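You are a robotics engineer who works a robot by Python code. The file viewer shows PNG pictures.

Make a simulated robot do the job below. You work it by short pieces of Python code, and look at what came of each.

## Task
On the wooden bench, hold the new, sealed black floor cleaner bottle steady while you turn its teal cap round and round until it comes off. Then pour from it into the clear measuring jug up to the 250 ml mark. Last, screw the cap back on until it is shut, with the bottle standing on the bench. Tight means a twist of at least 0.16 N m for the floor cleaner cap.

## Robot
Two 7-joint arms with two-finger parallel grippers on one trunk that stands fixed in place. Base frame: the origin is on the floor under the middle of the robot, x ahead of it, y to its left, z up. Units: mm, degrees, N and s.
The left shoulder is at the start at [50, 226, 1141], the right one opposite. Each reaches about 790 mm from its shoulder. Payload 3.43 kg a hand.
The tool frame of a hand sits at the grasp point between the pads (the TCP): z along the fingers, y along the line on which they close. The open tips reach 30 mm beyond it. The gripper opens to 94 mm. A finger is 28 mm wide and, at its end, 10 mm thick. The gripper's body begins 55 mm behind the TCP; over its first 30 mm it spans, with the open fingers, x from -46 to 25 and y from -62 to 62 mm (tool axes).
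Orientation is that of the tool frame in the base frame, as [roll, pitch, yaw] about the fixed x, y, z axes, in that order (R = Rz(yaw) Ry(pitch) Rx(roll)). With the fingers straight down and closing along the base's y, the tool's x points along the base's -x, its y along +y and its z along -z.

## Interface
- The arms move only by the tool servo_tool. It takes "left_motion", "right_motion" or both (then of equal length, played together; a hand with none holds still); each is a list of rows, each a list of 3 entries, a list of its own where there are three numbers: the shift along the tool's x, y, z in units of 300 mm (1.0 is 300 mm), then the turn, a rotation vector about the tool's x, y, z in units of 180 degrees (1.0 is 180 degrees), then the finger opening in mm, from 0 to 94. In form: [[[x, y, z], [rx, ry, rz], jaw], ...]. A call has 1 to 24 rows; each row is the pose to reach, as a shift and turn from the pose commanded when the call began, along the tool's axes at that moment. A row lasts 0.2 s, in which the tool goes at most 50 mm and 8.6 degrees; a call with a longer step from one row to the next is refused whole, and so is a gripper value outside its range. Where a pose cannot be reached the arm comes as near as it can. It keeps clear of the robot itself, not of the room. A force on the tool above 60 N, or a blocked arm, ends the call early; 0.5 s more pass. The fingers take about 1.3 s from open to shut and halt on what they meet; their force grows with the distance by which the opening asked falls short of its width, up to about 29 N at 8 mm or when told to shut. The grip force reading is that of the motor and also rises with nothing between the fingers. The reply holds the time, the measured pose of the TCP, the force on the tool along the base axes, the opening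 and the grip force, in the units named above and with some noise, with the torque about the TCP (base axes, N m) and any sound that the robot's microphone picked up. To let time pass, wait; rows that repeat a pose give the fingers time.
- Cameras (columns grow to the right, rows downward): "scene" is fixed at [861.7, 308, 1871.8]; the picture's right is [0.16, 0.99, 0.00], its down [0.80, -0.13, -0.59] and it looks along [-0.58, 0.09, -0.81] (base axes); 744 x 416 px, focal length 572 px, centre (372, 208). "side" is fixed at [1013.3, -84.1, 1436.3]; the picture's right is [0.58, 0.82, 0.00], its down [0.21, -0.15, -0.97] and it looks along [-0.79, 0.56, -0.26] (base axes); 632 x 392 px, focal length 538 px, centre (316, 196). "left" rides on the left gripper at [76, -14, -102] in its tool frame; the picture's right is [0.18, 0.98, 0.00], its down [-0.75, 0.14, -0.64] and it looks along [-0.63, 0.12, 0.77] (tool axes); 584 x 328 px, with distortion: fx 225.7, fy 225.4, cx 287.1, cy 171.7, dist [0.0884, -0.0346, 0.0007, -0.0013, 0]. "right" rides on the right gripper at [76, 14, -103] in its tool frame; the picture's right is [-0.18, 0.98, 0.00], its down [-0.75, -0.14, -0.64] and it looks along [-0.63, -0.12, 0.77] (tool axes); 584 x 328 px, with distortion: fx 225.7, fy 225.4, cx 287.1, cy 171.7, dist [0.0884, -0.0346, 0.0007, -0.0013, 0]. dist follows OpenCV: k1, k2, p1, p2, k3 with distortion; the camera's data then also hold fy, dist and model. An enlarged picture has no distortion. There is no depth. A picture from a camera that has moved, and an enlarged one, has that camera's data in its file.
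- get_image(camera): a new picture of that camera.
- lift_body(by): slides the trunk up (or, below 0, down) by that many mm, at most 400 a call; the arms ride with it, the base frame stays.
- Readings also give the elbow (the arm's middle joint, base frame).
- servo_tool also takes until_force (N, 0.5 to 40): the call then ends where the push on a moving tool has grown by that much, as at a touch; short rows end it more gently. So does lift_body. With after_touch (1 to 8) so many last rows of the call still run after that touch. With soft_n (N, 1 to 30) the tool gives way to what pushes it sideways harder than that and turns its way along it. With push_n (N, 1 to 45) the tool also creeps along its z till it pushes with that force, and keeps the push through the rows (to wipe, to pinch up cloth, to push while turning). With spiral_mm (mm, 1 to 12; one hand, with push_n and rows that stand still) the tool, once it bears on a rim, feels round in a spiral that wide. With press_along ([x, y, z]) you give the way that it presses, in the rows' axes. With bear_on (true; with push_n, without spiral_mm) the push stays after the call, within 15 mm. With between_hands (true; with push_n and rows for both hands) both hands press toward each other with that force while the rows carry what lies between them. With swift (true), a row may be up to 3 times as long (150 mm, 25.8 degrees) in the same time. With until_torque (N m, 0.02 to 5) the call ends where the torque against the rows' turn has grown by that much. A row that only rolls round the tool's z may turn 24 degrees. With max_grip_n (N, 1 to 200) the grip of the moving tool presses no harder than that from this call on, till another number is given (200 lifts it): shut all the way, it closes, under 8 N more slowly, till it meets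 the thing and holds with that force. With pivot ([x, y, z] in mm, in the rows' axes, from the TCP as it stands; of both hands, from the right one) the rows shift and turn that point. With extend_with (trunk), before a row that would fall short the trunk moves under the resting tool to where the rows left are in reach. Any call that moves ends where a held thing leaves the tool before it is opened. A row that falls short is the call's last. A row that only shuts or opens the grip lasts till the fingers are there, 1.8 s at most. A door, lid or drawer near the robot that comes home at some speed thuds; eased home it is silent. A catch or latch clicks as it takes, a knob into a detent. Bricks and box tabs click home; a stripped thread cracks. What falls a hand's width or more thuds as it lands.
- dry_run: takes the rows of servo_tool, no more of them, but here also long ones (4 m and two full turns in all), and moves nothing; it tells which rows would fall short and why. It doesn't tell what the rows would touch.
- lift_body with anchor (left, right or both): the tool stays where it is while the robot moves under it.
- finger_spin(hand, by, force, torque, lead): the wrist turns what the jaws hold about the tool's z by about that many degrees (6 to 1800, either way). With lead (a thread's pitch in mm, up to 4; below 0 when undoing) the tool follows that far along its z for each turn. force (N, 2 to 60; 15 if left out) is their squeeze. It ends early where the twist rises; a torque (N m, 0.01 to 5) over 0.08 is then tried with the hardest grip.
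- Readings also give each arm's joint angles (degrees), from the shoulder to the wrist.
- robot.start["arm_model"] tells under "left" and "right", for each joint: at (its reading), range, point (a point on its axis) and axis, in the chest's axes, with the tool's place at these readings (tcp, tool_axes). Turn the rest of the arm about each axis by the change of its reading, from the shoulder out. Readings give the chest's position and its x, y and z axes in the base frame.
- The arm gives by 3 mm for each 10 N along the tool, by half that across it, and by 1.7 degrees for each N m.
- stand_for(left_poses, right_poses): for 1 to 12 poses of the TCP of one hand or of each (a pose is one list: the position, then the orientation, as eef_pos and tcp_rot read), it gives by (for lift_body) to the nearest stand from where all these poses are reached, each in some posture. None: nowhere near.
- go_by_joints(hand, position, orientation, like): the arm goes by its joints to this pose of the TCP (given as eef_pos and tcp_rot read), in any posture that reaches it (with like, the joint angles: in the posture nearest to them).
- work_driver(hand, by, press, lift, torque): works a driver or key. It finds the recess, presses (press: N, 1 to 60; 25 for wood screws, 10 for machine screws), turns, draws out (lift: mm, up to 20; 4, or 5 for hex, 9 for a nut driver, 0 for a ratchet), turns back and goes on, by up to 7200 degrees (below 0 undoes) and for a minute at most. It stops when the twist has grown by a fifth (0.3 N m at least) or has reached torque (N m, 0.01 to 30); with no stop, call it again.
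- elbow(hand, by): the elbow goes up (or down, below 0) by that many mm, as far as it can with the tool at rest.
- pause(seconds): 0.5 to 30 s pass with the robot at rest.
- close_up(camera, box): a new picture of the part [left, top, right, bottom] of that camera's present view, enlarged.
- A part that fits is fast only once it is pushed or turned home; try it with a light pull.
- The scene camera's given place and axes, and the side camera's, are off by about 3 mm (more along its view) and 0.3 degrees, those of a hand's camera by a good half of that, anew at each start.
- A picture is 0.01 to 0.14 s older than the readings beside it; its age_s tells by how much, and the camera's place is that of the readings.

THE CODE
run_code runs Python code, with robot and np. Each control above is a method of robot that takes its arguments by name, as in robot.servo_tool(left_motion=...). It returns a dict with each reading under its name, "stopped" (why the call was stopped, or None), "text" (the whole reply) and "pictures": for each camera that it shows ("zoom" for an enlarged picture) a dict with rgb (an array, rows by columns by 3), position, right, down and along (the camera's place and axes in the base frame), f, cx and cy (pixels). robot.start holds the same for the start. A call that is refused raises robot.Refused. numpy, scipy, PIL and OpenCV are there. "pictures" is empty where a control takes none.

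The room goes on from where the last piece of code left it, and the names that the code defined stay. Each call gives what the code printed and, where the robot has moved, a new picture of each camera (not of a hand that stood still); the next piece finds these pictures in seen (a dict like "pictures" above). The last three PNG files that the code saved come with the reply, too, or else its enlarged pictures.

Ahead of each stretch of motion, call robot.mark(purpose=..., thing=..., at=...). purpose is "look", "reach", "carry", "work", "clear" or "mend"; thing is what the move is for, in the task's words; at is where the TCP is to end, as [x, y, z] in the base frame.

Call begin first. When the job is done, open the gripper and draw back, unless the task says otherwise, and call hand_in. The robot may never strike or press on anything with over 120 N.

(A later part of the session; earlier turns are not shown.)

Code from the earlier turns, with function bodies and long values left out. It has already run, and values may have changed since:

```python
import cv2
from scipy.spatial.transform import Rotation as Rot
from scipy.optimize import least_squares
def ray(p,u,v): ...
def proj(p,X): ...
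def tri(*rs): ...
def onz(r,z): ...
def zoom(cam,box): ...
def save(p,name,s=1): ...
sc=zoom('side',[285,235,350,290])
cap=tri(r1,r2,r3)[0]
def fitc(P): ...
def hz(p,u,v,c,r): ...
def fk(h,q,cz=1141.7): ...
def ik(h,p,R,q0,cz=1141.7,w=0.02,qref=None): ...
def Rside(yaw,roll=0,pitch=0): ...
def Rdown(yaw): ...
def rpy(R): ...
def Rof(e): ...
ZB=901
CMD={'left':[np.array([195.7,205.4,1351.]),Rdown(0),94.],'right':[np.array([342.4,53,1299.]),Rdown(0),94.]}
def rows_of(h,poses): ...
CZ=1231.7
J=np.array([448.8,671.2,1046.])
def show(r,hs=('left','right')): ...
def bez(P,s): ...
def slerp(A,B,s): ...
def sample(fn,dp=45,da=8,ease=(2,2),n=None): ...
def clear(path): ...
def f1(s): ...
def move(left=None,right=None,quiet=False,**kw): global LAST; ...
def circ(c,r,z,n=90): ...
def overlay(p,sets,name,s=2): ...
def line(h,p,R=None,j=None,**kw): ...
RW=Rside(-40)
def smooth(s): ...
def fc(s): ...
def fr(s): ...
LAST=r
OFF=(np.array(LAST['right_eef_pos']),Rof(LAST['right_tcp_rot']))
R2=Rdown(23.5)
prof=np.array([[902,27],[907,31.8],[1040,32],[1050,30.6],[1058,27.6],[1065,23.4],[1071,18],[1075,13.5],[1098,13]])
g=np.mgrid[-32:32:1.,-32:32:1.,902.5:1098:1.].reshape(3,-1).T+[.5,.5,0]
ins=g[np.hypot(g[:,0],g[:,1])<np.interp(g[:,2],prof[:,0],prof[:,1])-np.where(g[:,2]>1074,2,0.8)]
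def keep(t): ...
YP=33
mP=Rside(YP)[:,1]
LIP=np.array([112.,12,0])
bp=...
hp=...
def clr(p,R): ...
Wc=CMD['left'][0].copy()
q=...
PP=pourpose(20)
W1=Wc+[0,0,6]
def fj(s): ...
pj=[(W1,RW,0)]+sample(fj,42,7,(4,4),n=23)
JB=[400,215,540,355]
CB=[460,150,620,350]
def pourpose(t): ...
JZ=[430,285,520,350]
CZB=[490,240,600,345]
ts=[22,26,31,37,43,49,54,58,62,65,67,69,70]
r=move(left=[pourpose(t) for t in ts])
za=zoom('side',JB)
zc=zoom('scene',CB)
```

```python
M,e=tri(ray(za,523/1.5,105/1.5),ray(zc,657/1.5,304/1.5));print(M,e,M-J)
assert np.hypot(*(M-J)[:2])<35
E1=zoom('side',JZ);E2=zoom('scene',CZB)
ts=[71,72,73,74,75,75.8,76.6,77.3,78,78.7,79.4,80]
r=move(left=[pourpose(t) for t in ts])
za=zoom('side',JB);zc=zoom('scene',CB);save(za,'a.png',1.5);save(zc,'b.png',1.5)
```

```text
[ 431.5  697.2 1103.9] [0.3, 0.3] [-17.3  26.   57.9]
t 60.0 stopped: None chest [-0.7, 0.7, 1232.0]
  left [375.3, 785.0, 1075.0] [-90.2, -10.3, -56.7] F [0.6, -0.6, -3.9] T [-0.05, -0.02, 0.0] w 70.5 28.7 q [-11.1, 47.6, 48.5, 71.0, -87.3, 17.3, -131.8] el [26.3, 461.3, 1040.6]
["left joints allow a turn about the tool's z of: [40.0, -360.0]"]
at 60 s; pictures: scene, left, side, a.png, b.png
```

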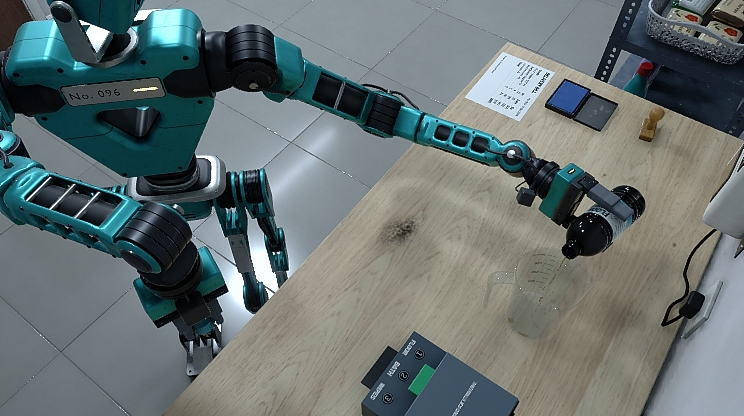

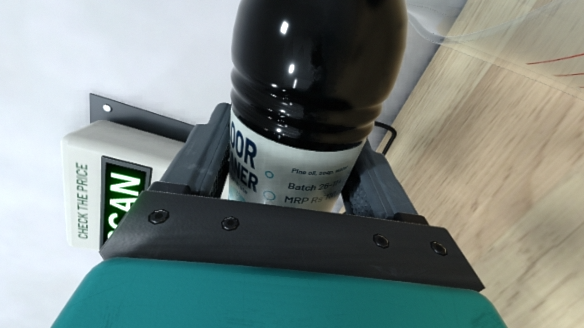

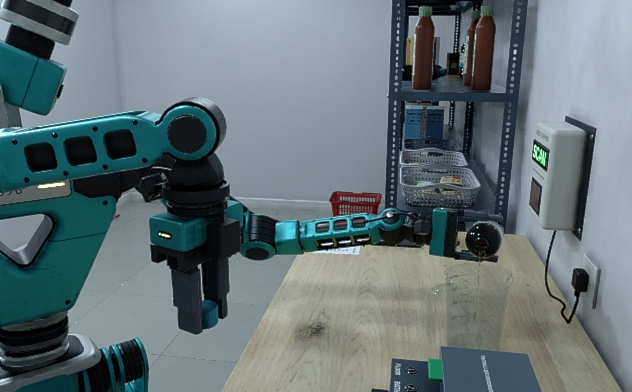

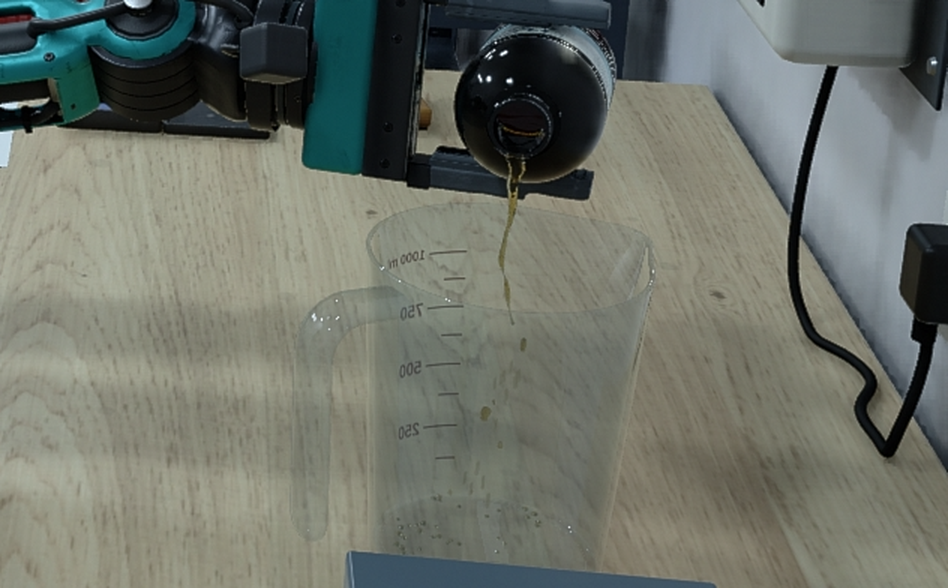

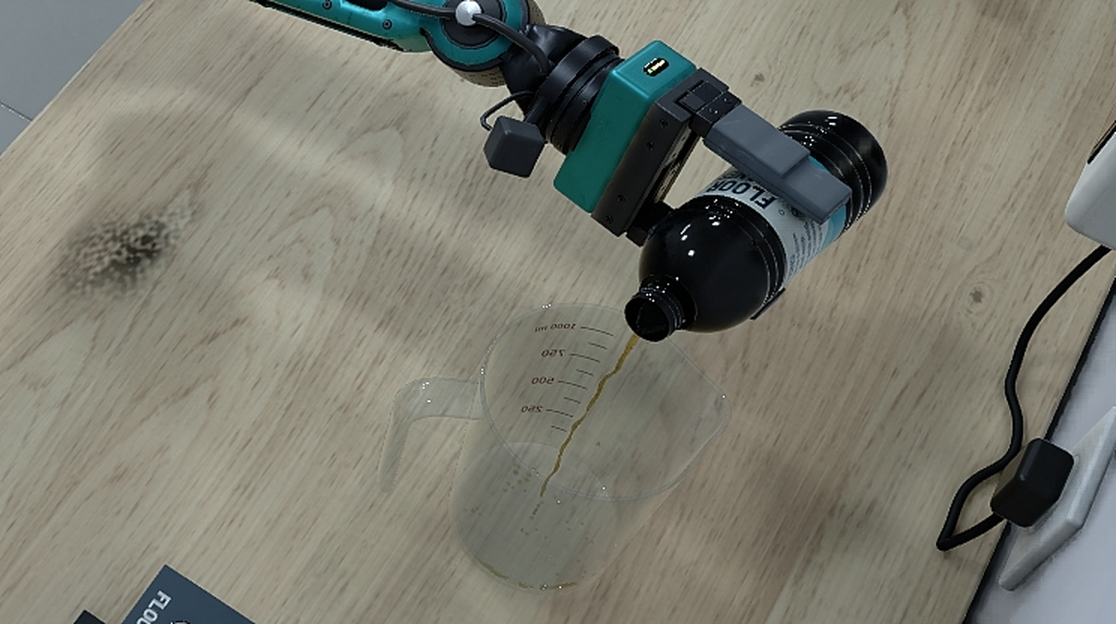

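```python
r=move(left=[pourpose(t) for t in np.linspace(80.6,86,10)])
za=zoom('side',JZ);zc=zoom('scene',CZB);save(za,'a.png',1.5);save(zc,'b.png',1.5)
```

```text
t 66.5 stopped: None chest [-0.7, 0.6, 1232.0]
  left [376.0, 785.7, 1082.8] [-90.2, -4.5, -56.9] F [0.1, -0.1, -3.8] T [-0.02, 0.02, 0.0] w 70.5 29.1 q [-12.3, 48.7, 48.5, 71.8, -89.1, 16.7, -134.2] el [24.1, 464.5, 1041.7]
["left joints allow a turn about the tool's z of: [30.0, -360.0]"]
at 67 s; pictures: scene, left, side, a.png, b.png
```

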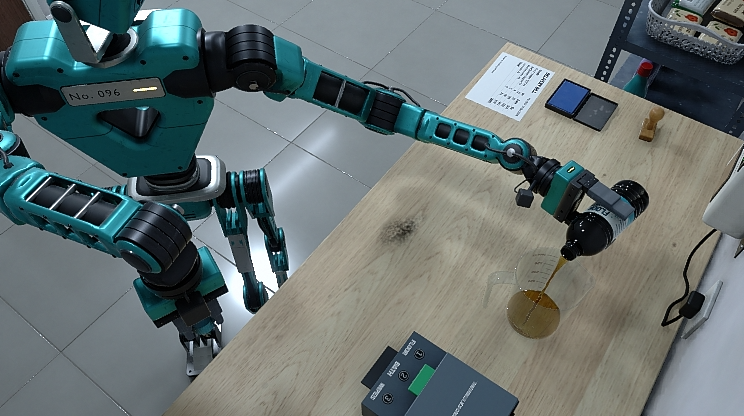

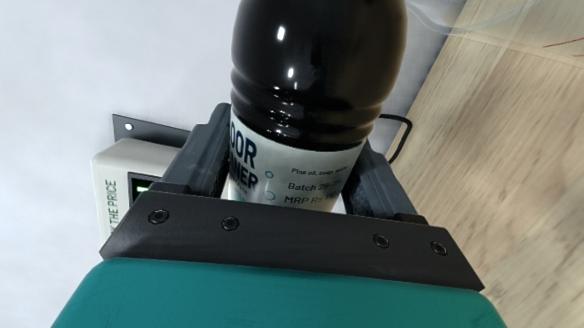

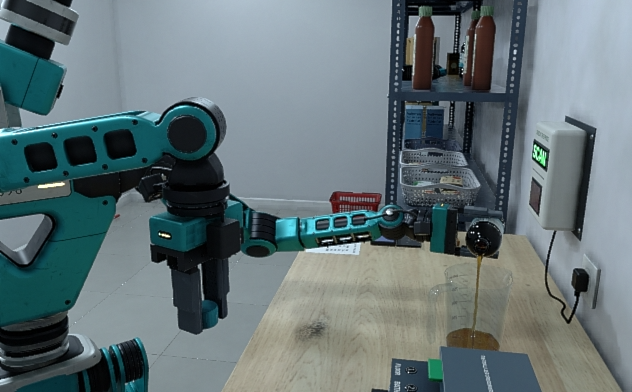

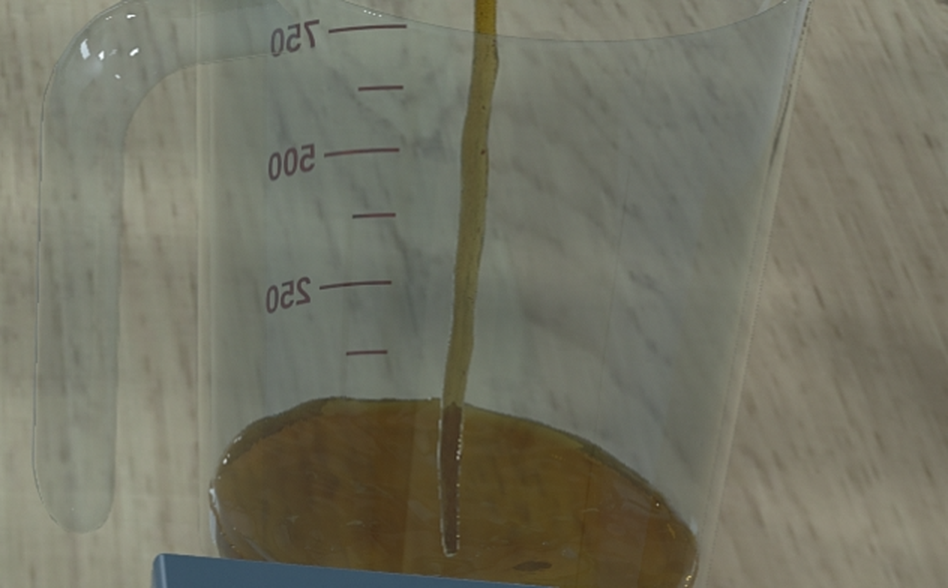

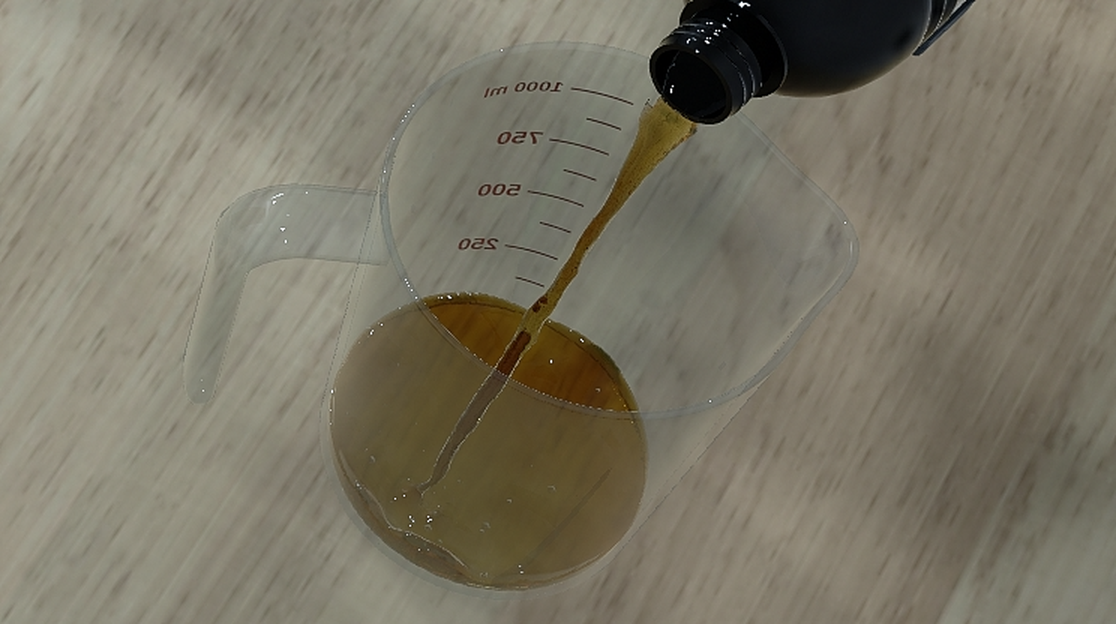

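```python
def level(p):
    a=cv2.GaussianBlur(np.asarray(p['rgb']).astype(np.float32),(3,3),0)
    m=((a[...,0]-a[...,2])/(a[...,0]+a[...,2]+1)>0.24).astype(np.uint8)
    m=cv2.morphologyEx(m,cv2.MORPH_OPEN,np.ones((5,1),np.uint8))
    zs=[]
    for u in list(range(190,280,5))+list(range(335,430,5)):
        v=np.nonzero(m[100:,u])[0]
        if not len(v): continue
        o,d=ray(p,u,v[0]+100-.5);z=930
        for _ in range(3):
            rr=47.5+(z-903)*0.068;oc=o[:2]-J[:2];A=d[:2]@d[:2];b=oc@d[:2];c=oc@oc-rr*rr
            z=(o+d*(-b+np.sqrt(max(b*b-A*c,0)))/A)[2]
        zs.append(z)
    z=float(np.median(zs));return z,float(np.interp(z,[905.5,922.4,938.5,968.8],[0,125,250,500])),np.array(zs)
print(level(za))
```

```text
(912.6454285495604, 52.85080288136392, array([911.5, 911.7, 912.3, 912.6, 912.3, 913.4, 913.5, 913.2, 912.4,
       912.2, 912.1, 912.7, 912.3, 912.6, 912.7, 912.7, 912.8, 912.8,
       912.6, 912.6, 912.8, 912.9, 913.1, 912.9, 912.8, 912.8, 912.7,
       912.7, 912.8, 912.5, 912.6, 912.5, 911.1, 911.4, 910.1, 910.9,
       911. ]))
at 67 s; pictures: none, as the robot has not moved
```

```python
T=86.;log=[]
for i in range(5):
    za=zoom('side',JZ);z,V,_=level(za);log.append((LAST['clock'],T,round(z,1),round(V)))
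    if V>130 or T>=89: break
    r=move(left=[pourpose(t) for t in np.linspace(T+.5,T+3,6)],quiet=True);T+=3
print(log);show(LAST,['left'])
zc=zoom('scene',CZB);save(za,'a.png',1.5);save(zc,'b.png',1.5)
```

```text
[(66.5, 86.0, 919.6, 104), (72.4, 89.0, 922.3, 124)]
t 72.4 stopped: None chest [-0.8, 0.5, 1231.9]
  left [377.3, 783.7, 1088.0] [-90.0, -1.3, -56.8] F [-0.4, 0.8, -2.2] T [0.0, -0.04, -0.02] w 70.4 28.5 q [-13.5, 49.3, 48.2, 72.9, -90.9, 15.6, -134.1] el [17.6, 464.4, 1046.1]
at 73 s; pictures: scene, left, side, a.png, b.png
```

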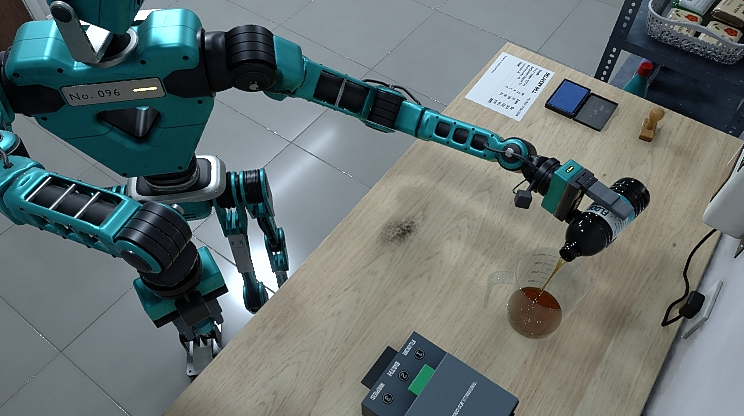

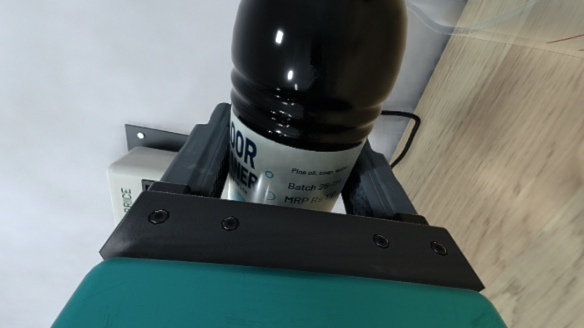

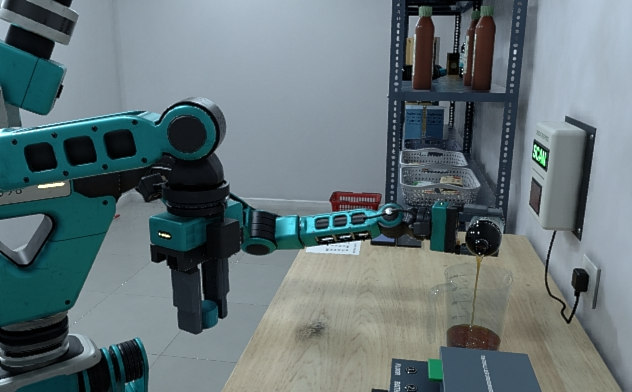

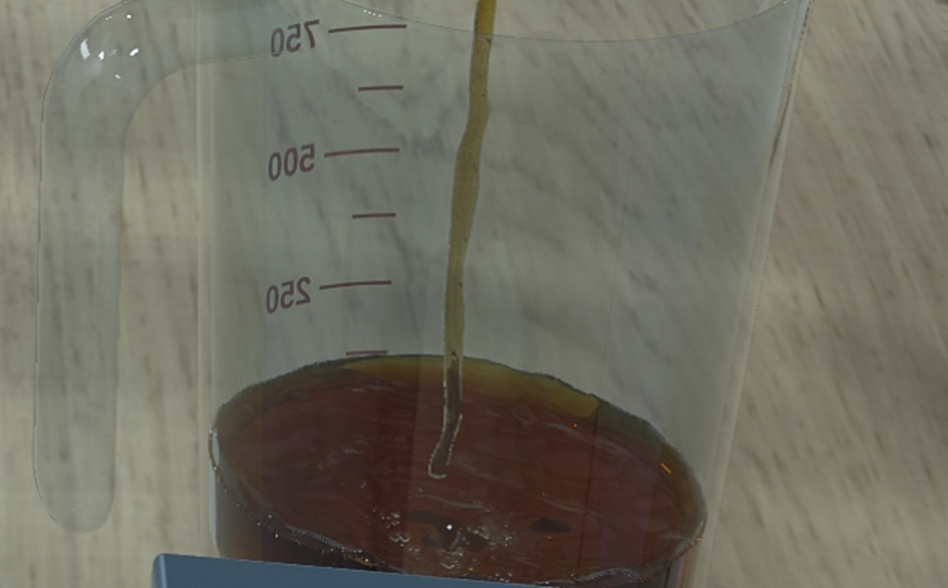

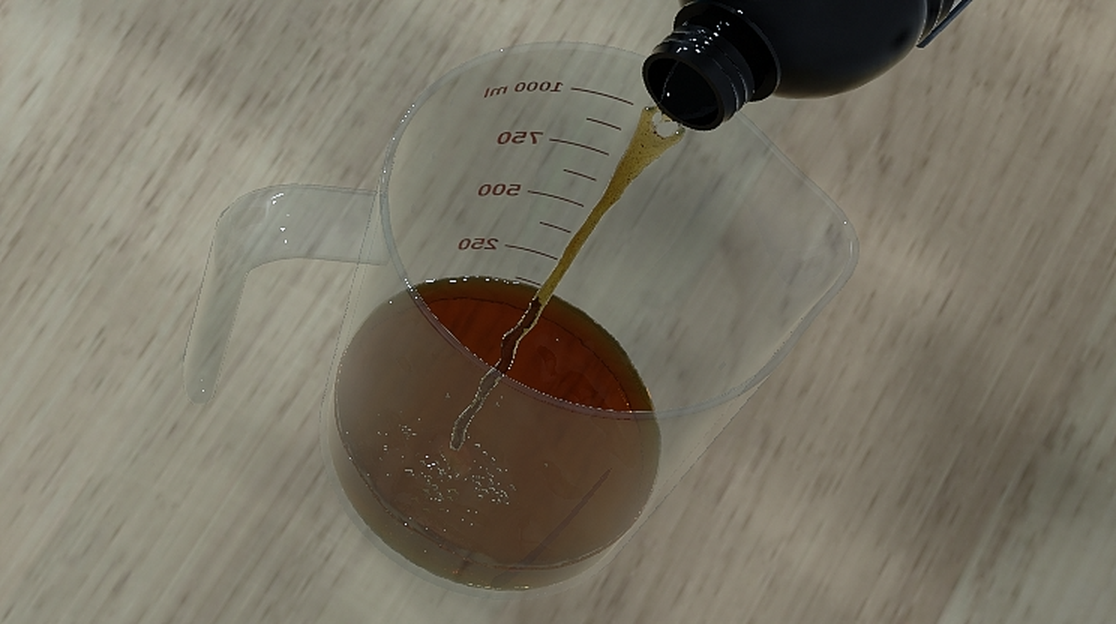

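```python
def level2(p,rad0=47.5):
    a=cv2.GaussianBlur(np.asarray(p['rgb']).astype(np.float32),(3,3),0)
    e=cv2.GaussianBlur(np.asarray(E1['rgb']).astype(np.float32),(15,15),0)
    k=np.median(a[40:130,340:460,2]/e[40:130,340:460,2])
    m=(a[...,2]<0.6*k*e[...,2]).astype(np.uint8)
    m=cv2.morphologyEx(m,cv2.MORPH_OPEN,np.ones((7,1),np.uint8))
    zs=[]
    for u in list(range(212,280,4))+list(range(335,430,4)):
        v=np.nonzero(m[120:,u])[0]
        if not len(v): continue
        o,d=ray(p,u,v[0]+120-.5);z=930
        for _ in range(3):
            rr=rad0+(z-903)*0.068;oc=o[:2]-J[:2];A=d[:2]@d[:2];b=oc@d[:2];c=oc@oc-rr*rr
            z=(o+d*(-b+np.sqrt(max(b*b-A*c,0)))/A)[2]
        zs.append(z)
    z=float(np.median(zs));return z,float(np.interp(z,[905.5,922.4,938.5,968.8],[0,125,250,500])),np.array(zs)
print(level(za),level2(za))
pts=[(211,437),(225,400),(290,366),(400,354),(500,363),(600,395),(670,445),(706,515),(240,505),(300,548),(650,570),(690,545)]
def fitlev(p,pts):
    def f(x): 
        P=np.array([onz(ray(p,u/1.5,v/1.5),x[0]) for u,v in pts]);return np.hypot(P[:,0]-J[0],P[:,1]-J[1])-x[1]
    r=least_squares(f,[925,49]);return r.x,r.fun
print(fitlev(za,pts))
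print(fitlev(zc,[(335,390),(360,318),(410,285),(470,276),(560,295),(630,362),(660,440),(640,515),(590,556),(520,568),(430,545),(360,475)]))
for n,a_,b_ in(('250R',(391,282),(557,258)),('250L',(320,287),(505,245)),('125R',(387,352),(543,286)),('500R',(399,150),(583,206))): 
    X,e=tri(ray(za,a_[0]/1.5,a_[1]/1.5),ray(zc,b_[0]/1.5,b_[1]/1.5));print(n,X,e,np.hypot(*(X-J)[:2]))
```

```text
(922.3317141795479, 124.49492736352036, array([912.6, 915.2, 903.6, 911.6, 916.4, 916.5, 916.6, 916.7, 918.6,
       921.2, 921.8, 921.7, 922.3, 922.6, 922.6, 922.7, 922.4, 922.5,
       923. , 923. , 922.8, 922.9, 923.4, 923.2, 923.4, 923.3, 923.3,
       923.2, 923.2, 923.3, 923.7, 919.3, 912.1, 909.5, 910.8, 911.2,
       902.1])) (923.6532341152921, 134.73007853487667, array([922.6, 922.7, 922.8, 923. , 922.8, 923. , 922.9, 923.2, 923.1,
       923.4, 923.4, 923.3, 923.3, 923.4, 923.4, 923.4, 923.5, 924. ,
       924. , 923.6, 923.6, 923.7, 924.1, 924.1, 924.5, 924.6, 924.4,
       924.2, 924.1, 923.9, 923.8, 923.7, 924.3, 924.3, 923.9, 923.6,
       923.7, 923.7, 923.8, 924.3, 924.5]))
(array([924. ,  48.9]), array([-1. , -0.3, -0.8, -0.9,  0.7,  1.2,  0.1,  0.9, -0.1,  0.5, -0.6,
        0.4]))
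(array([926.1,  49.2]), array([-1.4, -0.3, -0.6, -1.1,  0.8, -0.2,  1. ,  1.5,  1.3,  0.4,  0.3,
       -1.6]))
250R [405.2 703.9 937.6] [0.0, 0.0] 54.4904239944349
250L [398.3 689.2 937.9] [0.1, 0.1] 53.625055859393036
125R [406.3 702.9 921.7] [0.0, 0.0] 53.02828759004792
500R [404.  704.8 967.9] [0.1, 0.1] 55.998782024351804
at 73 s; pictures: none, as the robot has not moved
```

```python
import time
log=[];ZT=938.1;hist=[]
try:
    for i in range(60):
        za=zoom('side',JZ);z,V,_=level2(za);t=LAST['clock']
        if i: hist.append((t,z))
        h=np.array([x for x in hist if x[0]>t-2.6])
        rate=float(np.polyfit(h[:,0],h[:,1],1)[0]) if len(h)>=2 else 1.2
        log.append((t,T,round(z,2),round(rate,2)))
        if z+np.clip(rate,0.2,1.6)*1.1>=ZT: break
        if i==0 and z<932:
            move(left=[pourpose(x) for x in np.linspace(T+.5,T+3,6)],quiet=True);T+=3
        elif len(h)>=3 and rate<0.55 and ZT-z>2.2 and T<98:
            move(left=[pourpose(x) for x in(T+.5,T+1,T+1.5)],quiet=True);T+=1.5;hist=[]
        else: LAST=robot.pause(seconds=0.5)
finally:
    r=move(left=[pourpose(x) for x in(T-3,T-7,T-12,T-16,T-18)]);TMAX=T;T-=18
for l in log:print(l)
za=zoom('side',JZ);zc=zoom('scene',CZB);print(level2(za));save(za,'a.png',1.5);save(zc,'b.png',1.5)
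```

```text
t 85.7 stopped: None chest [-0.8, 0.4, 1232.0]
  left [375.5, 786.8, 1072.0] [-90.3, -14.8, -56.8] F [-0.4, -0.1, -1.9] T [-0.02, 0.01, -0.04] w 70.3 28.2 q [-10.9, 47.6, 48.2, 70.3, -85.4, 17.0, -129.3] el [25.6, 462.4, 1038.3]
["left joints allow a turn about the tool's z of: [40.0, -360.0]"]
(72.4, 89.0, 929.37, 1.2)
(78.2, 92.0, 932.17, 1.2)
(79.0, 92.0, 932.91, 0.93)
(79.7, 92.0, 933.66, 1.0)
(80.5, 92.0, 935.01, 1.22)
(81.2, 92.0, 934.81, 0.96)
(82.0, 92.0, 935.16, 0.57)
(82.7, 92.0, 935.77, 0.36)
(84.0, 93.5, 938.1, 1.2)
(936.725635139303, 236.2238753051475, array([937.4, 937.2, 937.3, 936.8, 937. , 936.5, 936.3, 936.2, 936.5,
       936.8, 936.4, 936.7, 936.7, 936.7, 936.4, 935.8, 935.8, 935.7,
       936. , 936. , 935.7, 935.7, 935.7, 935.7, 935.8, 935.9, 936. ,
       936.7, 936.9, 936.7, 936.9, 937. , 937.2, 937.5, 938.1, 937.7,
       937.7, 938. , 938. , 938.1, 938.6]))
at 86 s; pictures: scene, left, side, a.png, b.png
```

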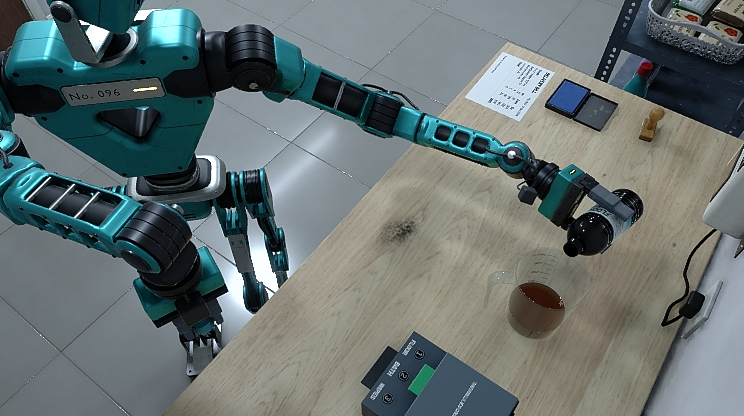

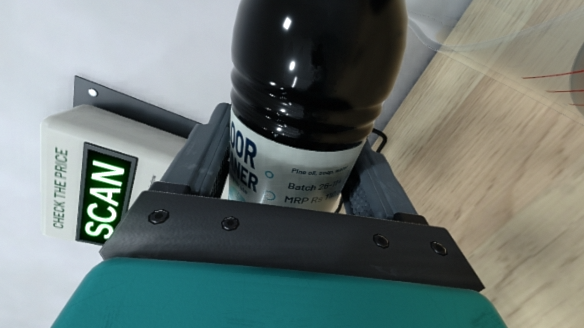

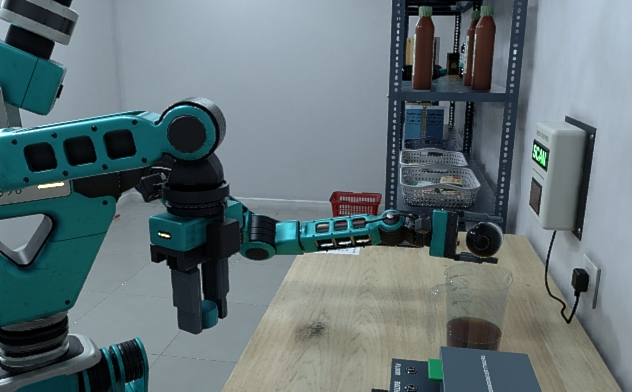

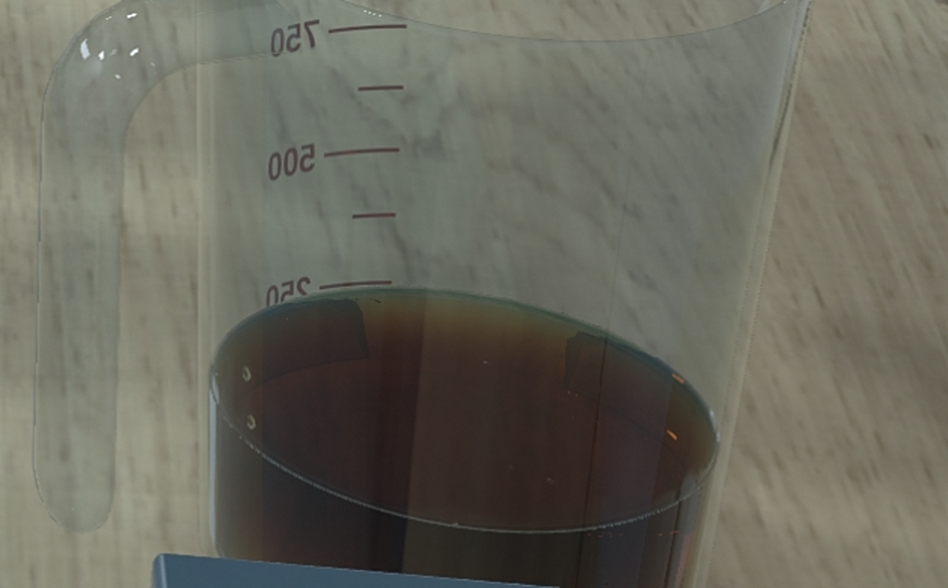

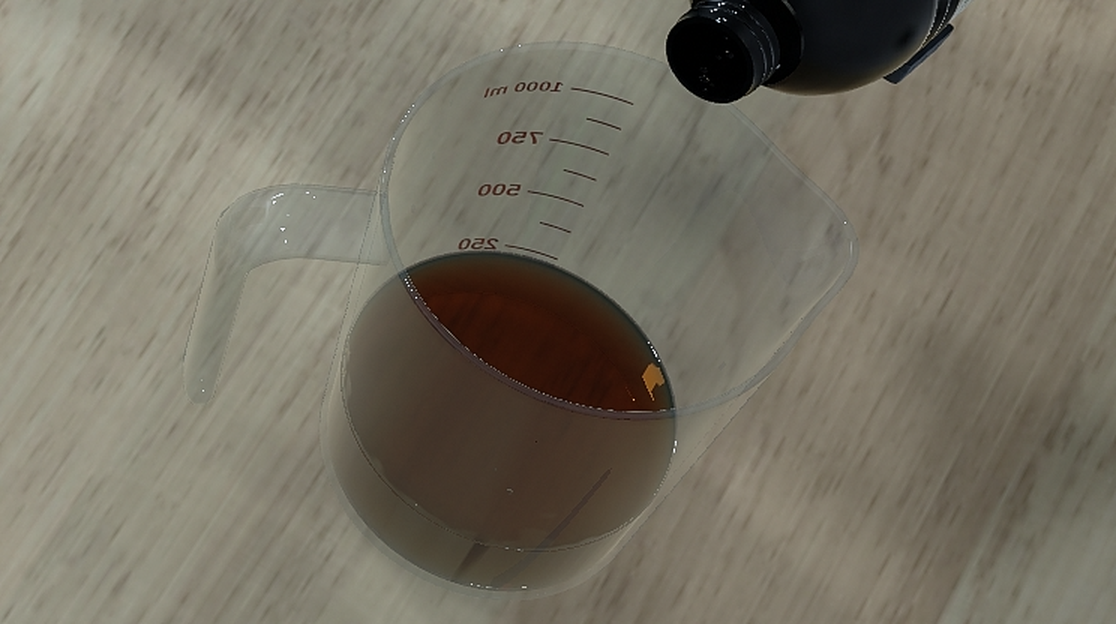

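```python
r=robot.pause(seconds=2);print(r['left_mean force'])
ps_=[(211,372),(225,337),(270,305),(330,291),(390,288),(460,293),(540,309),(620,339),(690,386),(719,438),(700,480),(640,517),(540,532),(455,525),(360,501),(280,462),(230,418)]
pc_=[(342,370),(358,312),(403,272),(480,252),(550,264),(620,307),(665,370),(676,430),(660,490),(600,538),(520,551),(440,525),(380,472),(350,418)]
def f(x):
    P=np.array([onz(ray(za,u/1.5,v/1.5),x[0]) for u,v in ps_]+[onz(ray(zc,u/1.5,v/1.5),x[0]) for u,v in pc_]);return np.hypot(P[:,0]-x[2],P[:,1]-x[3])-x[1]
s=least_squares(f,[938,50,449,671]);print(s.x,s.fun)
y1=zoom('side',[440,308,475,330]);y2=zoom('scene',[520,272,560,296]);save(y1,'a.png',1.5);save(y2,'b.png',1.5)
overlay(zoom('side',JZ),[circ(s.x[2:],s.x[1],937.7)],'c.png',1.5)
```

```text
[0.14, 0.04, -1.74]
[938.   49.7 448.5 673.4] [ 0.2  0.6  1.2  0.6 -0.2 -0.7 -0.7 -0.7 -0.1  0.3 -0.4  0.1  0.4  0.
 -0.4 -0.8 -0.6  0.1  0.5 -0.3 -0.3 -0.   0.1  0.2  0.1  0.6  0.1  0.6
  0.2 -0.5 -0.3]
at 88 s; pictures: scene, side, a.png, b.png, c.png
```

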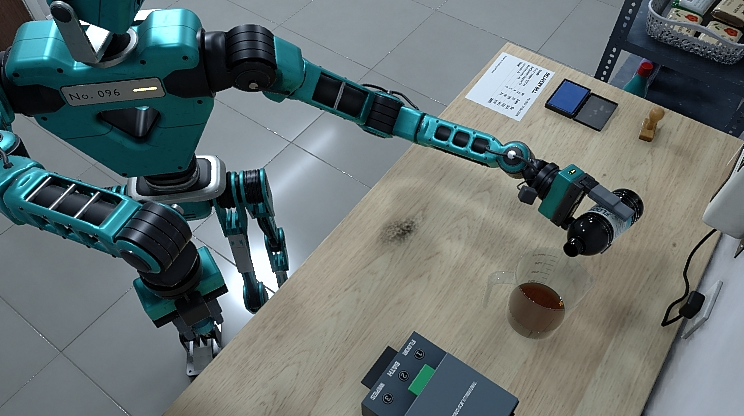

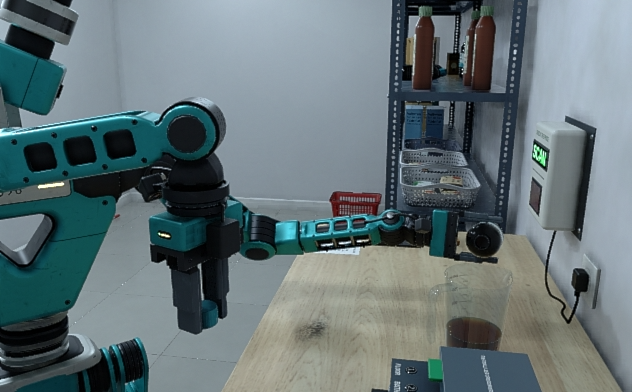

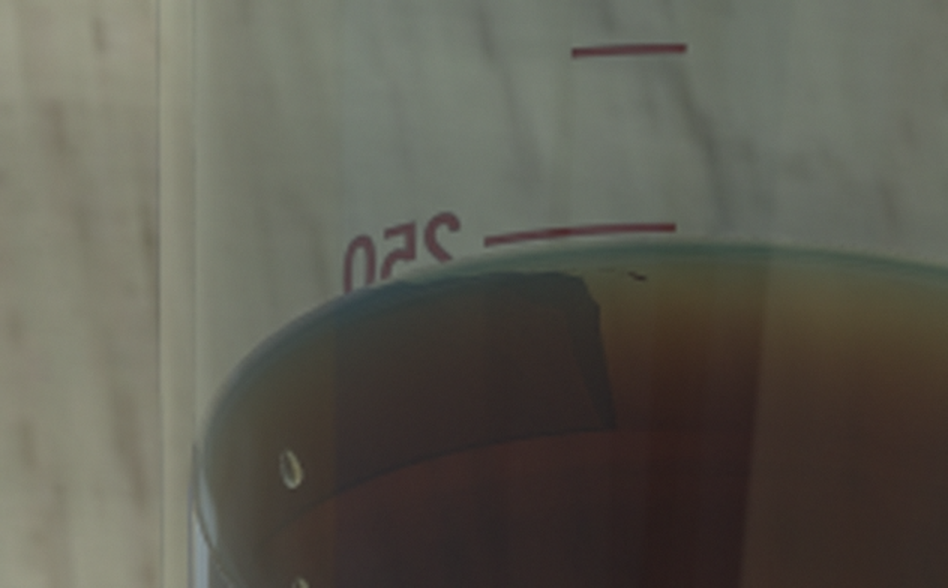

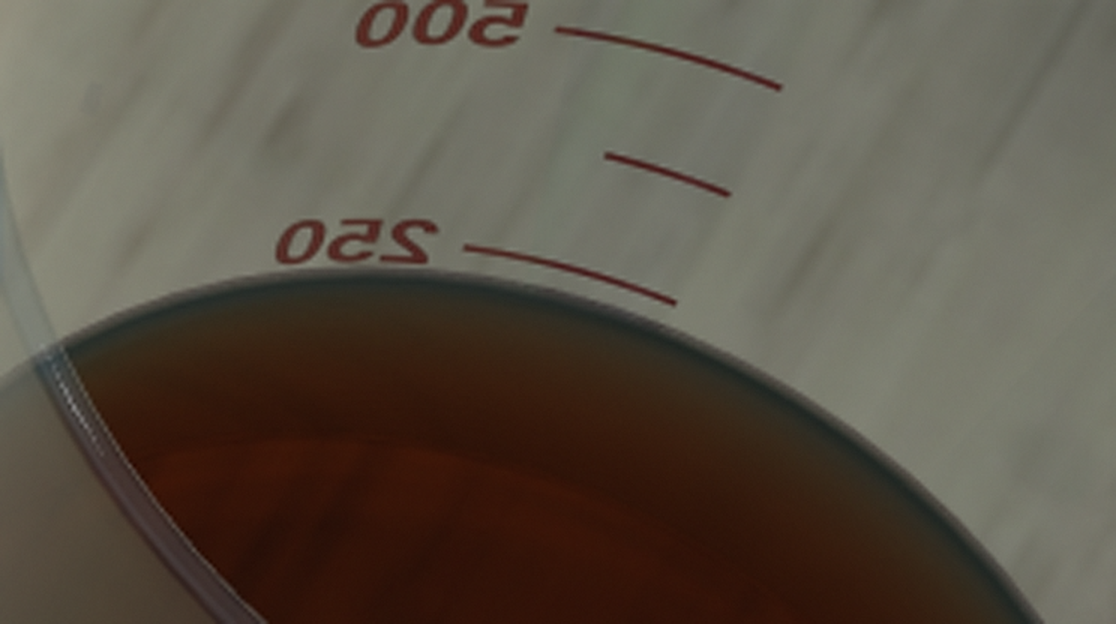

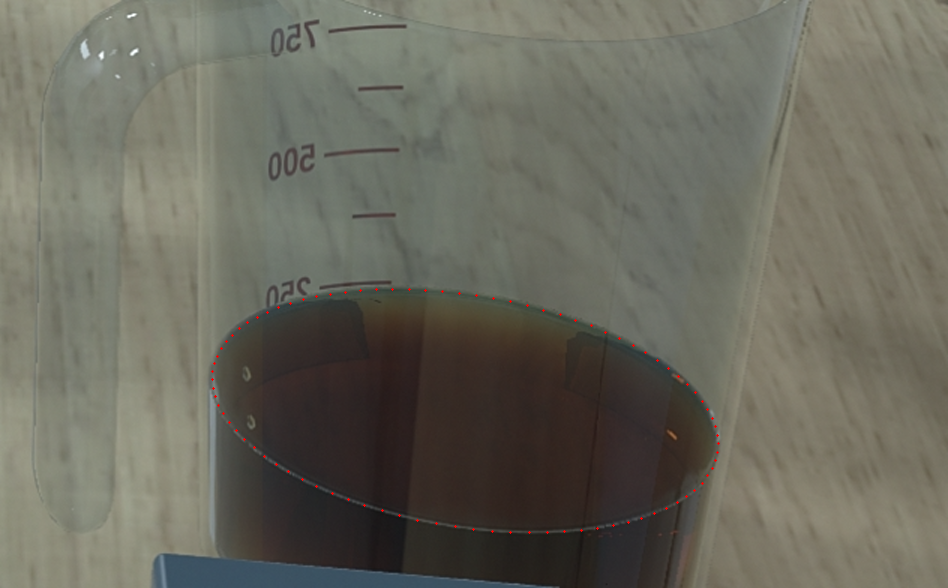

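```python
P0=CMD['left'][0].copy();T0=T;W2=Wc+[-2.9,-0.6,0.3];W3=W2+[0,0,4]
def fb(s):
    p=bez([P0,[190,715,1050],[280,320,1025],W3+[0,0,26],W3],s)
    return p,Rside(YP-(YP+40)*smooth(np.clip(s/.9,0,1)),T0*(1-np.sin(np.pi/2*np.clip(s/.5,0,1)))),0
pb=sample(fb,n=23,ease=(2,4))+[(W2,RW,0)]
prev=(P0,CMD['left'][1]);q=np.array(LAST['left_joint angles'])
for p,R,j in pb:
    q,e=ik('left',p,R,q,CZ)
    print(p,round(np.linalg.norm(p-prev[0])),round(np.degrees(Rot.from_matrix(prev[1].T@R).magnitude()),1),clr(p,R),q);prev=(p,R)
print(robot.dry_run(left_motion=rows_of('left',pb))['text'])
```

```text
[ 367.1  781.6 1071.1] 9 2.6 (14, 97) [ -13.1   46.3   49.9   72.6  -85.3   17.1 -126.8]
[ 352.4  773.7 1069.2] 17 5.2 (20, 93) [ -17.    44.5   52.3   76.2  -85.2   17.3 -120.6]
[ 333.2  758.6 1066.2] 25 7.8 (30, 89) [ -21.9   41.3   55.4   81.5  -84.5   17.8 -112.4]
[ 317.2  740.  1063.2] 25 7.8 (37, 85) [ -25.9   37.9   57.7   86.7  -83.    18.7 -105.3]
[ 304.1  717.8 1060.1] 26 7.8 (39, 78) [-29.3  34.4  59.4  91.8 -80.8  19.8 -99.1]
[ 294.   692.2 1057. ] 28 7.8 (47, 71) [-32.1  30.7  60.4  96.8 -78.2  21.1 -93.8]
[ 287.   663.  1053.7] 30 7.8 (63, 65) [-34.6  27.   60.7 101.8 -75.3  22.5 -89.2]
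[ 283.   630.  1050.4] 33 7.8 (77, 60) [-36.8  23.4  60.4 106.7 -72.3  24.2 -85.2]
[ 282.5  592.8 1046.8] 37 7.8 (88, 57) [-38.7  20.   59.1 111.6 -69.5  25.8 -81.7]
[ 285.9  550.9 1043. ] 42 7.7 (97, 54) [-40.5  16.9  56.8 116.4 -67.2  27.4 -78.8]
[ 293.   507.9 1039.2] 44 7.1 (101, 52) [-41.8  14.8  53.5 120.7 -65.8  28.7 -76.8]
[ 303.1  465.5 1035.6] 44 6.3 (102, 49) [-42.7  13.7  49.2 124.2 -65.7  29.3 -75.4]
[ 315.8  423.9 1032.1] 44 5.7 (121, 47) [-42.8  13.9  44.1 126.9 -66.8  29.4 -74.6]
[ 330.9  382.9 1028.6] 44 5.4 (150, 44) [-42.   15.2  38.1 128.8 -69.2  28.8 -74. ]
[ 348.   342.9 1025.1] 44 5.3 (187, 40) [-40.   17.6  31.4 129.7 -72.8  27.6 -72.8]
[ 367.1  303.7 1021.5] 44 5.3 (207, 37) [-36.5  20.8  24.  129.5 -77.3  26.1 -70.2]
[ 388.1  265.5 1017.7] 44 5.1 (227, 33) [-31.   23.7  16.2 128.  -82.7  25.2 -66.5]
[ 410.9  228.4 1013.6] 44 4.9 (245, 29) [-23.8  25.    8.6 125.1 -88.1  25.7 -62.8]
[ 435.6  192.6 1008.8] 44 4.5 (270, 24) [-15.7  24.4   1.5 120.8 -92.2  27.2 -60.5]
[ 456.8  165.2 1004.1] 35 3.0 (292, 19) [ -9.4  22.9  -3.5 116.4 -94.3  28.5 -60. ]
[473.5 145.6 999.1] 26 1.4 (311, 14) [ -5.   21.   -6.8 112.7 -95.9  28.9 -60.2]
[484.9 133.5 993.7] 17 0.1 (323, 9) [ -2.6  19.3  -8.7 110.  -97.2  28.5 -60.6]
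[489.1 129.4 987.8] 8 0.0 (328, 3) [ -1.9  18.5  -9.3 108.3 -96.4  28.2 -62.4]
[489.1 129.4 983.8] 4 0.0 (328, -1) [ -2.   18.2  -9.3 107.7 -95.2  28.2 -64. ]
every row is in reach
at 88 s; pictures: scene, side
```

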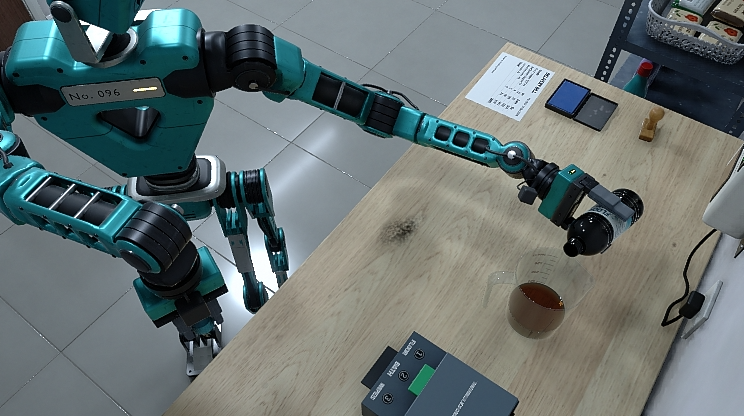

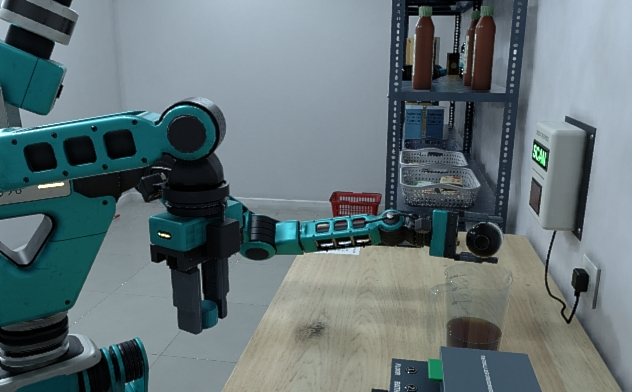

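```python
robot.mark(purpose='carry',thing='floor cleaner bottle',at=[492,131,986])
r=move(left=pb);show(r,['right']);print(Rof(r['left_tcp_rot'])*100)
za=zoom('side',[150,290,270,392]);zb=zoom('right',[190,70,390,220]);zc=zoom('scene',[160,280,300,416])
save(za,'a.png',1.5);save(zb,'b.png',1.5);save(zc,'c.png',1.5)
```

```text
t 93.2 stopped: None chest [-0.8, 0.3, 1232.1]
  left [492.6, 131.1, 986.7] [7.4, -89.6, 133.0] F [-0.2, -0.2, -0.5] T [0.06, 0.03, 0.0] w 70.3 27.9 q [-1.5, 18.1, -9.2, 107.3, -94.9, 28.0, -64.2] el [61.0, 318.8, 942.2]
["left joints allow a turn about the tool's z of: [110.0, -220.0]"]
t 93.2 stopped: None chest [-0.8, 0.3, 1232.1]
  right [493.0, 130.2, 1171.2] [180.0, -0.3, -156.6] F [0.1, -0.5, 0.3] T [-0.02, 0.02, -0.04] w 31.3 28.4 q [105.9, -20.6, -89.6, 34.5, -76.9, 99.5, -147.2] el [318.2, -96.0, 1308.2]
[[ -0.5 -63.7  77. ]
 [  0.5 -77.1 -63.7]
 [100.    0.1   0.7]]
at 93 s; pictures: scene, left, side, a.png, b.png, c.png
```

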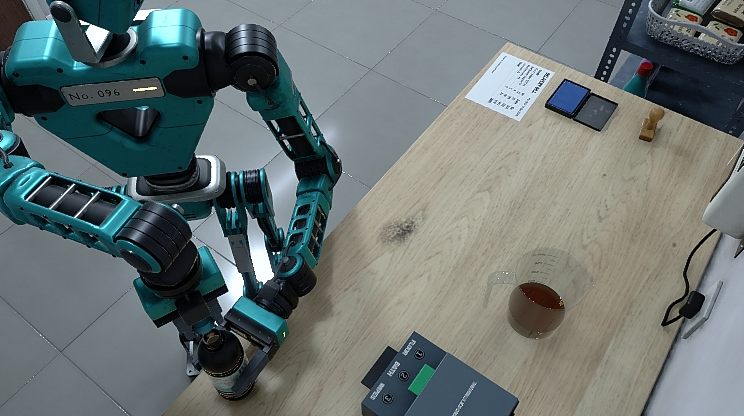

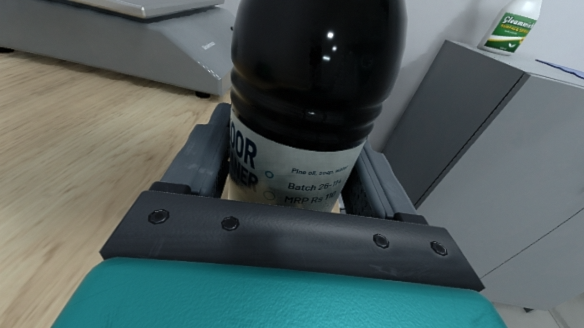

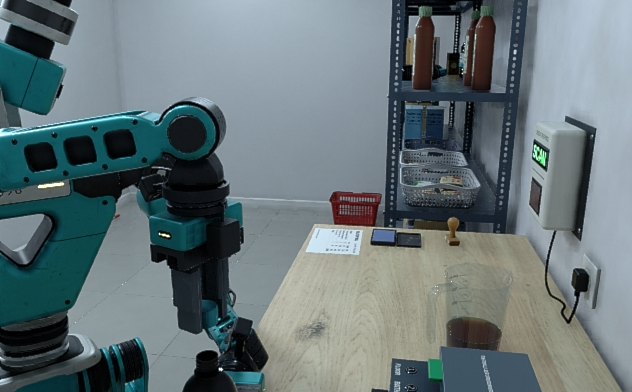

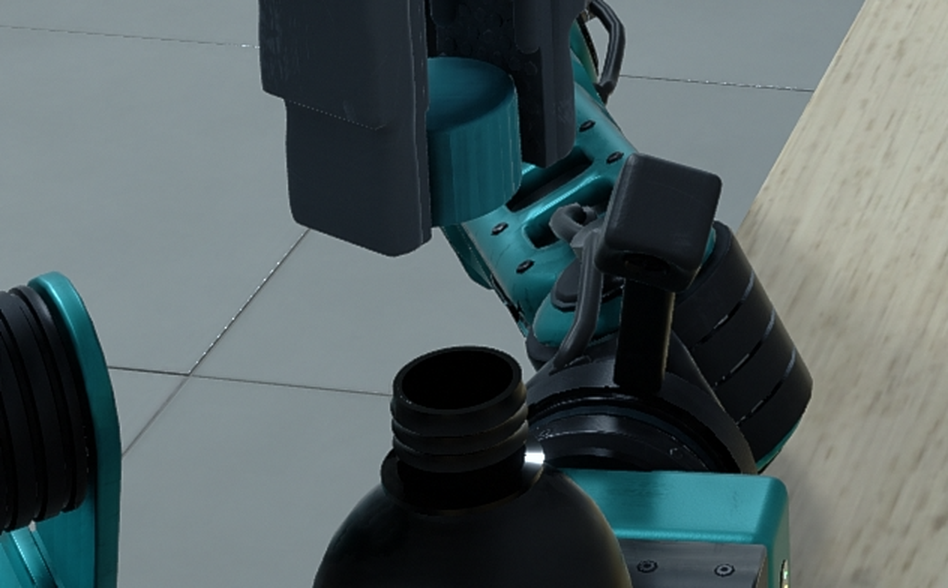

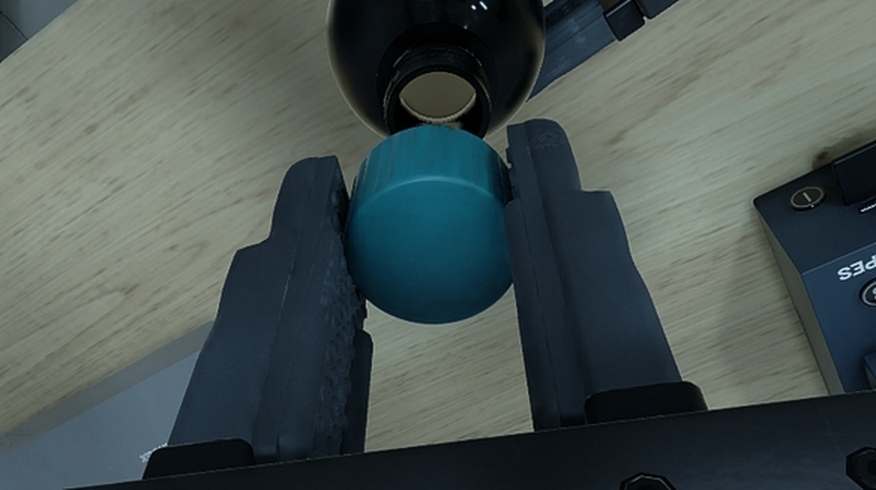

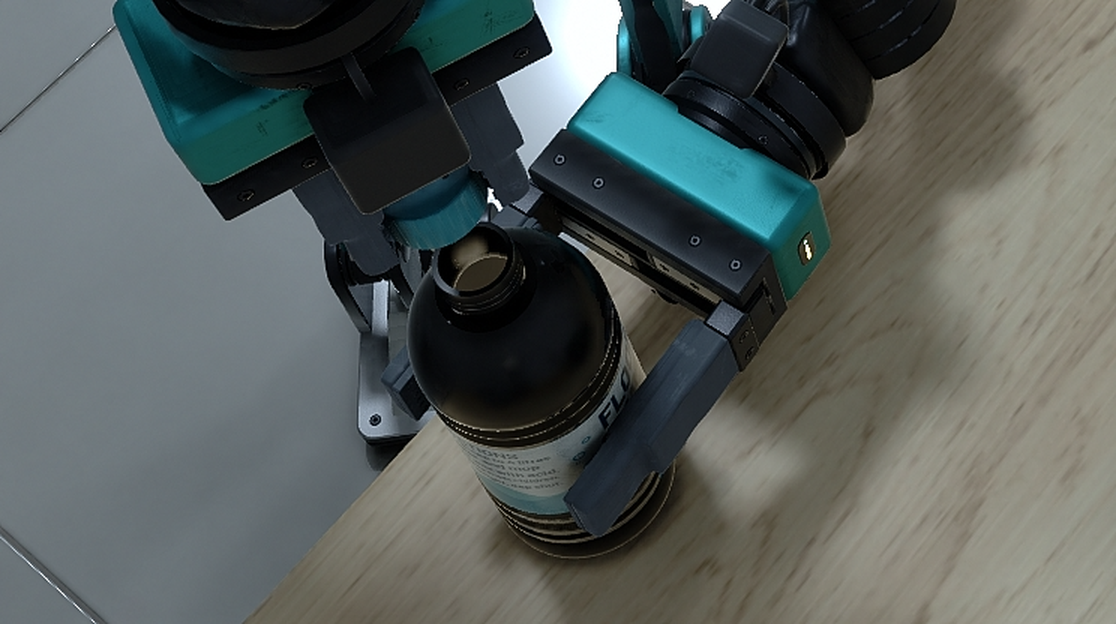

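```python
ON=OFF[0]+[0.1,0.9,0]
robot.mark(purpose='carry',thing='teal cap',at=[492,132,1118])
pr=line('right',ON+[0,0,9],R2,dp=16,ease=(1,2));lp=(CMD['left'][0]+[0,0,-0.8],RW,0)
r=move(left=[lp]*len(pr),right=pr)
err=ON-np.array(r['right_eef_pos']);err[2]=0;print('err',err)
if np.linalg.norm(err)<2:
    c=CMD['right'][0]+err*0.7
    r=move(right=[(c+[0,0,-d],R2,0) for d in(2,5,8,10,12,14,16,18)],until_force=5);show(r,['left'])
za=zoom('side',[150,290,270,392]);zb=zoom('right',[190,70,390,220])
save(za,'a.png',1.5);save(zb,'b.png',1.5)
```

```text
t 94.3 stopped: None chest [-1.1, 0.1, 1232.2]
  left [492.5, 130.8, 986.6] [8.5, -89.6, 131.7] F [-0.1, -0.6, 1.9] T [0.04, 0.08, -0.01] w 70.3 28.3 q [-1.4, 18.2, -9.2, 107.3, -95.2, 28.0, -63.8] el [63.1, 317.3, 940.1]
  right [493.1, 131.6, 1129.5] [180.0, -0.3, -156.6] F [-0.1, -0.5, 0.7] T [0.02, -0.01, 0.04] w 31.3 28.2 q [101.9, -19.4, -91.5, 38.5, -78.5, 95.6, -145.2] el [324.1, -104.5, 1289.2]
["left joints allow a turn about the tool's z of: [110.0, -220.0]", "right joints allow a turn about the tool's z of: [320.0, -20.0]"]
err [-0.7  0.4  0. ]
t 95.6 stopped: stopped in row 4 (right hand): the force on the tool changed by as much as was asked; the commanded pose now lies on the row's line, as far along as the tool got chest [-1.0, 0.2, 1232.1]
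  right [492.5, 132.8, 1127.1] [180.0, -0.3, -156.6] F [0.2, 0.5, 0.2] T [-0.03, -0.01, 0.0] w 31.3 28.6 q [101.5, -19.1, -91.6, 39.4, -78.7, 95.2, -144.7] el [326.5, -109.0, 1286.9]
["right joints allow a turn about the tool's z of: [320.0, -20.0]", "stopped in row 4 (right hand): the force on the tool changed by as much as was asked; the commanded pose now lies on the row's line, as far along as the tool got"]
t 95.6 stopped: stopped in row 4 (right hand): the force on the tool changed by as much as was asked; the commanded pose now lies on the row's line, as far along as the tool got chest [-1.0, 0.2, 1232.1]
  left [492.5, 130.8, 986.6] [8.7, -89.7, 131.6] F [-0.4, -0.2, 0.9] T [0.08, 0.04, 0.0] w 70.3 28.3 q [-1.4, 18.2, -9.3, 107.3, -95.3, 28.0, -63.7] el [63.1, 317.3, 940.1]
at 96 s; pictures: scene, right, side, a.png, b.png
```

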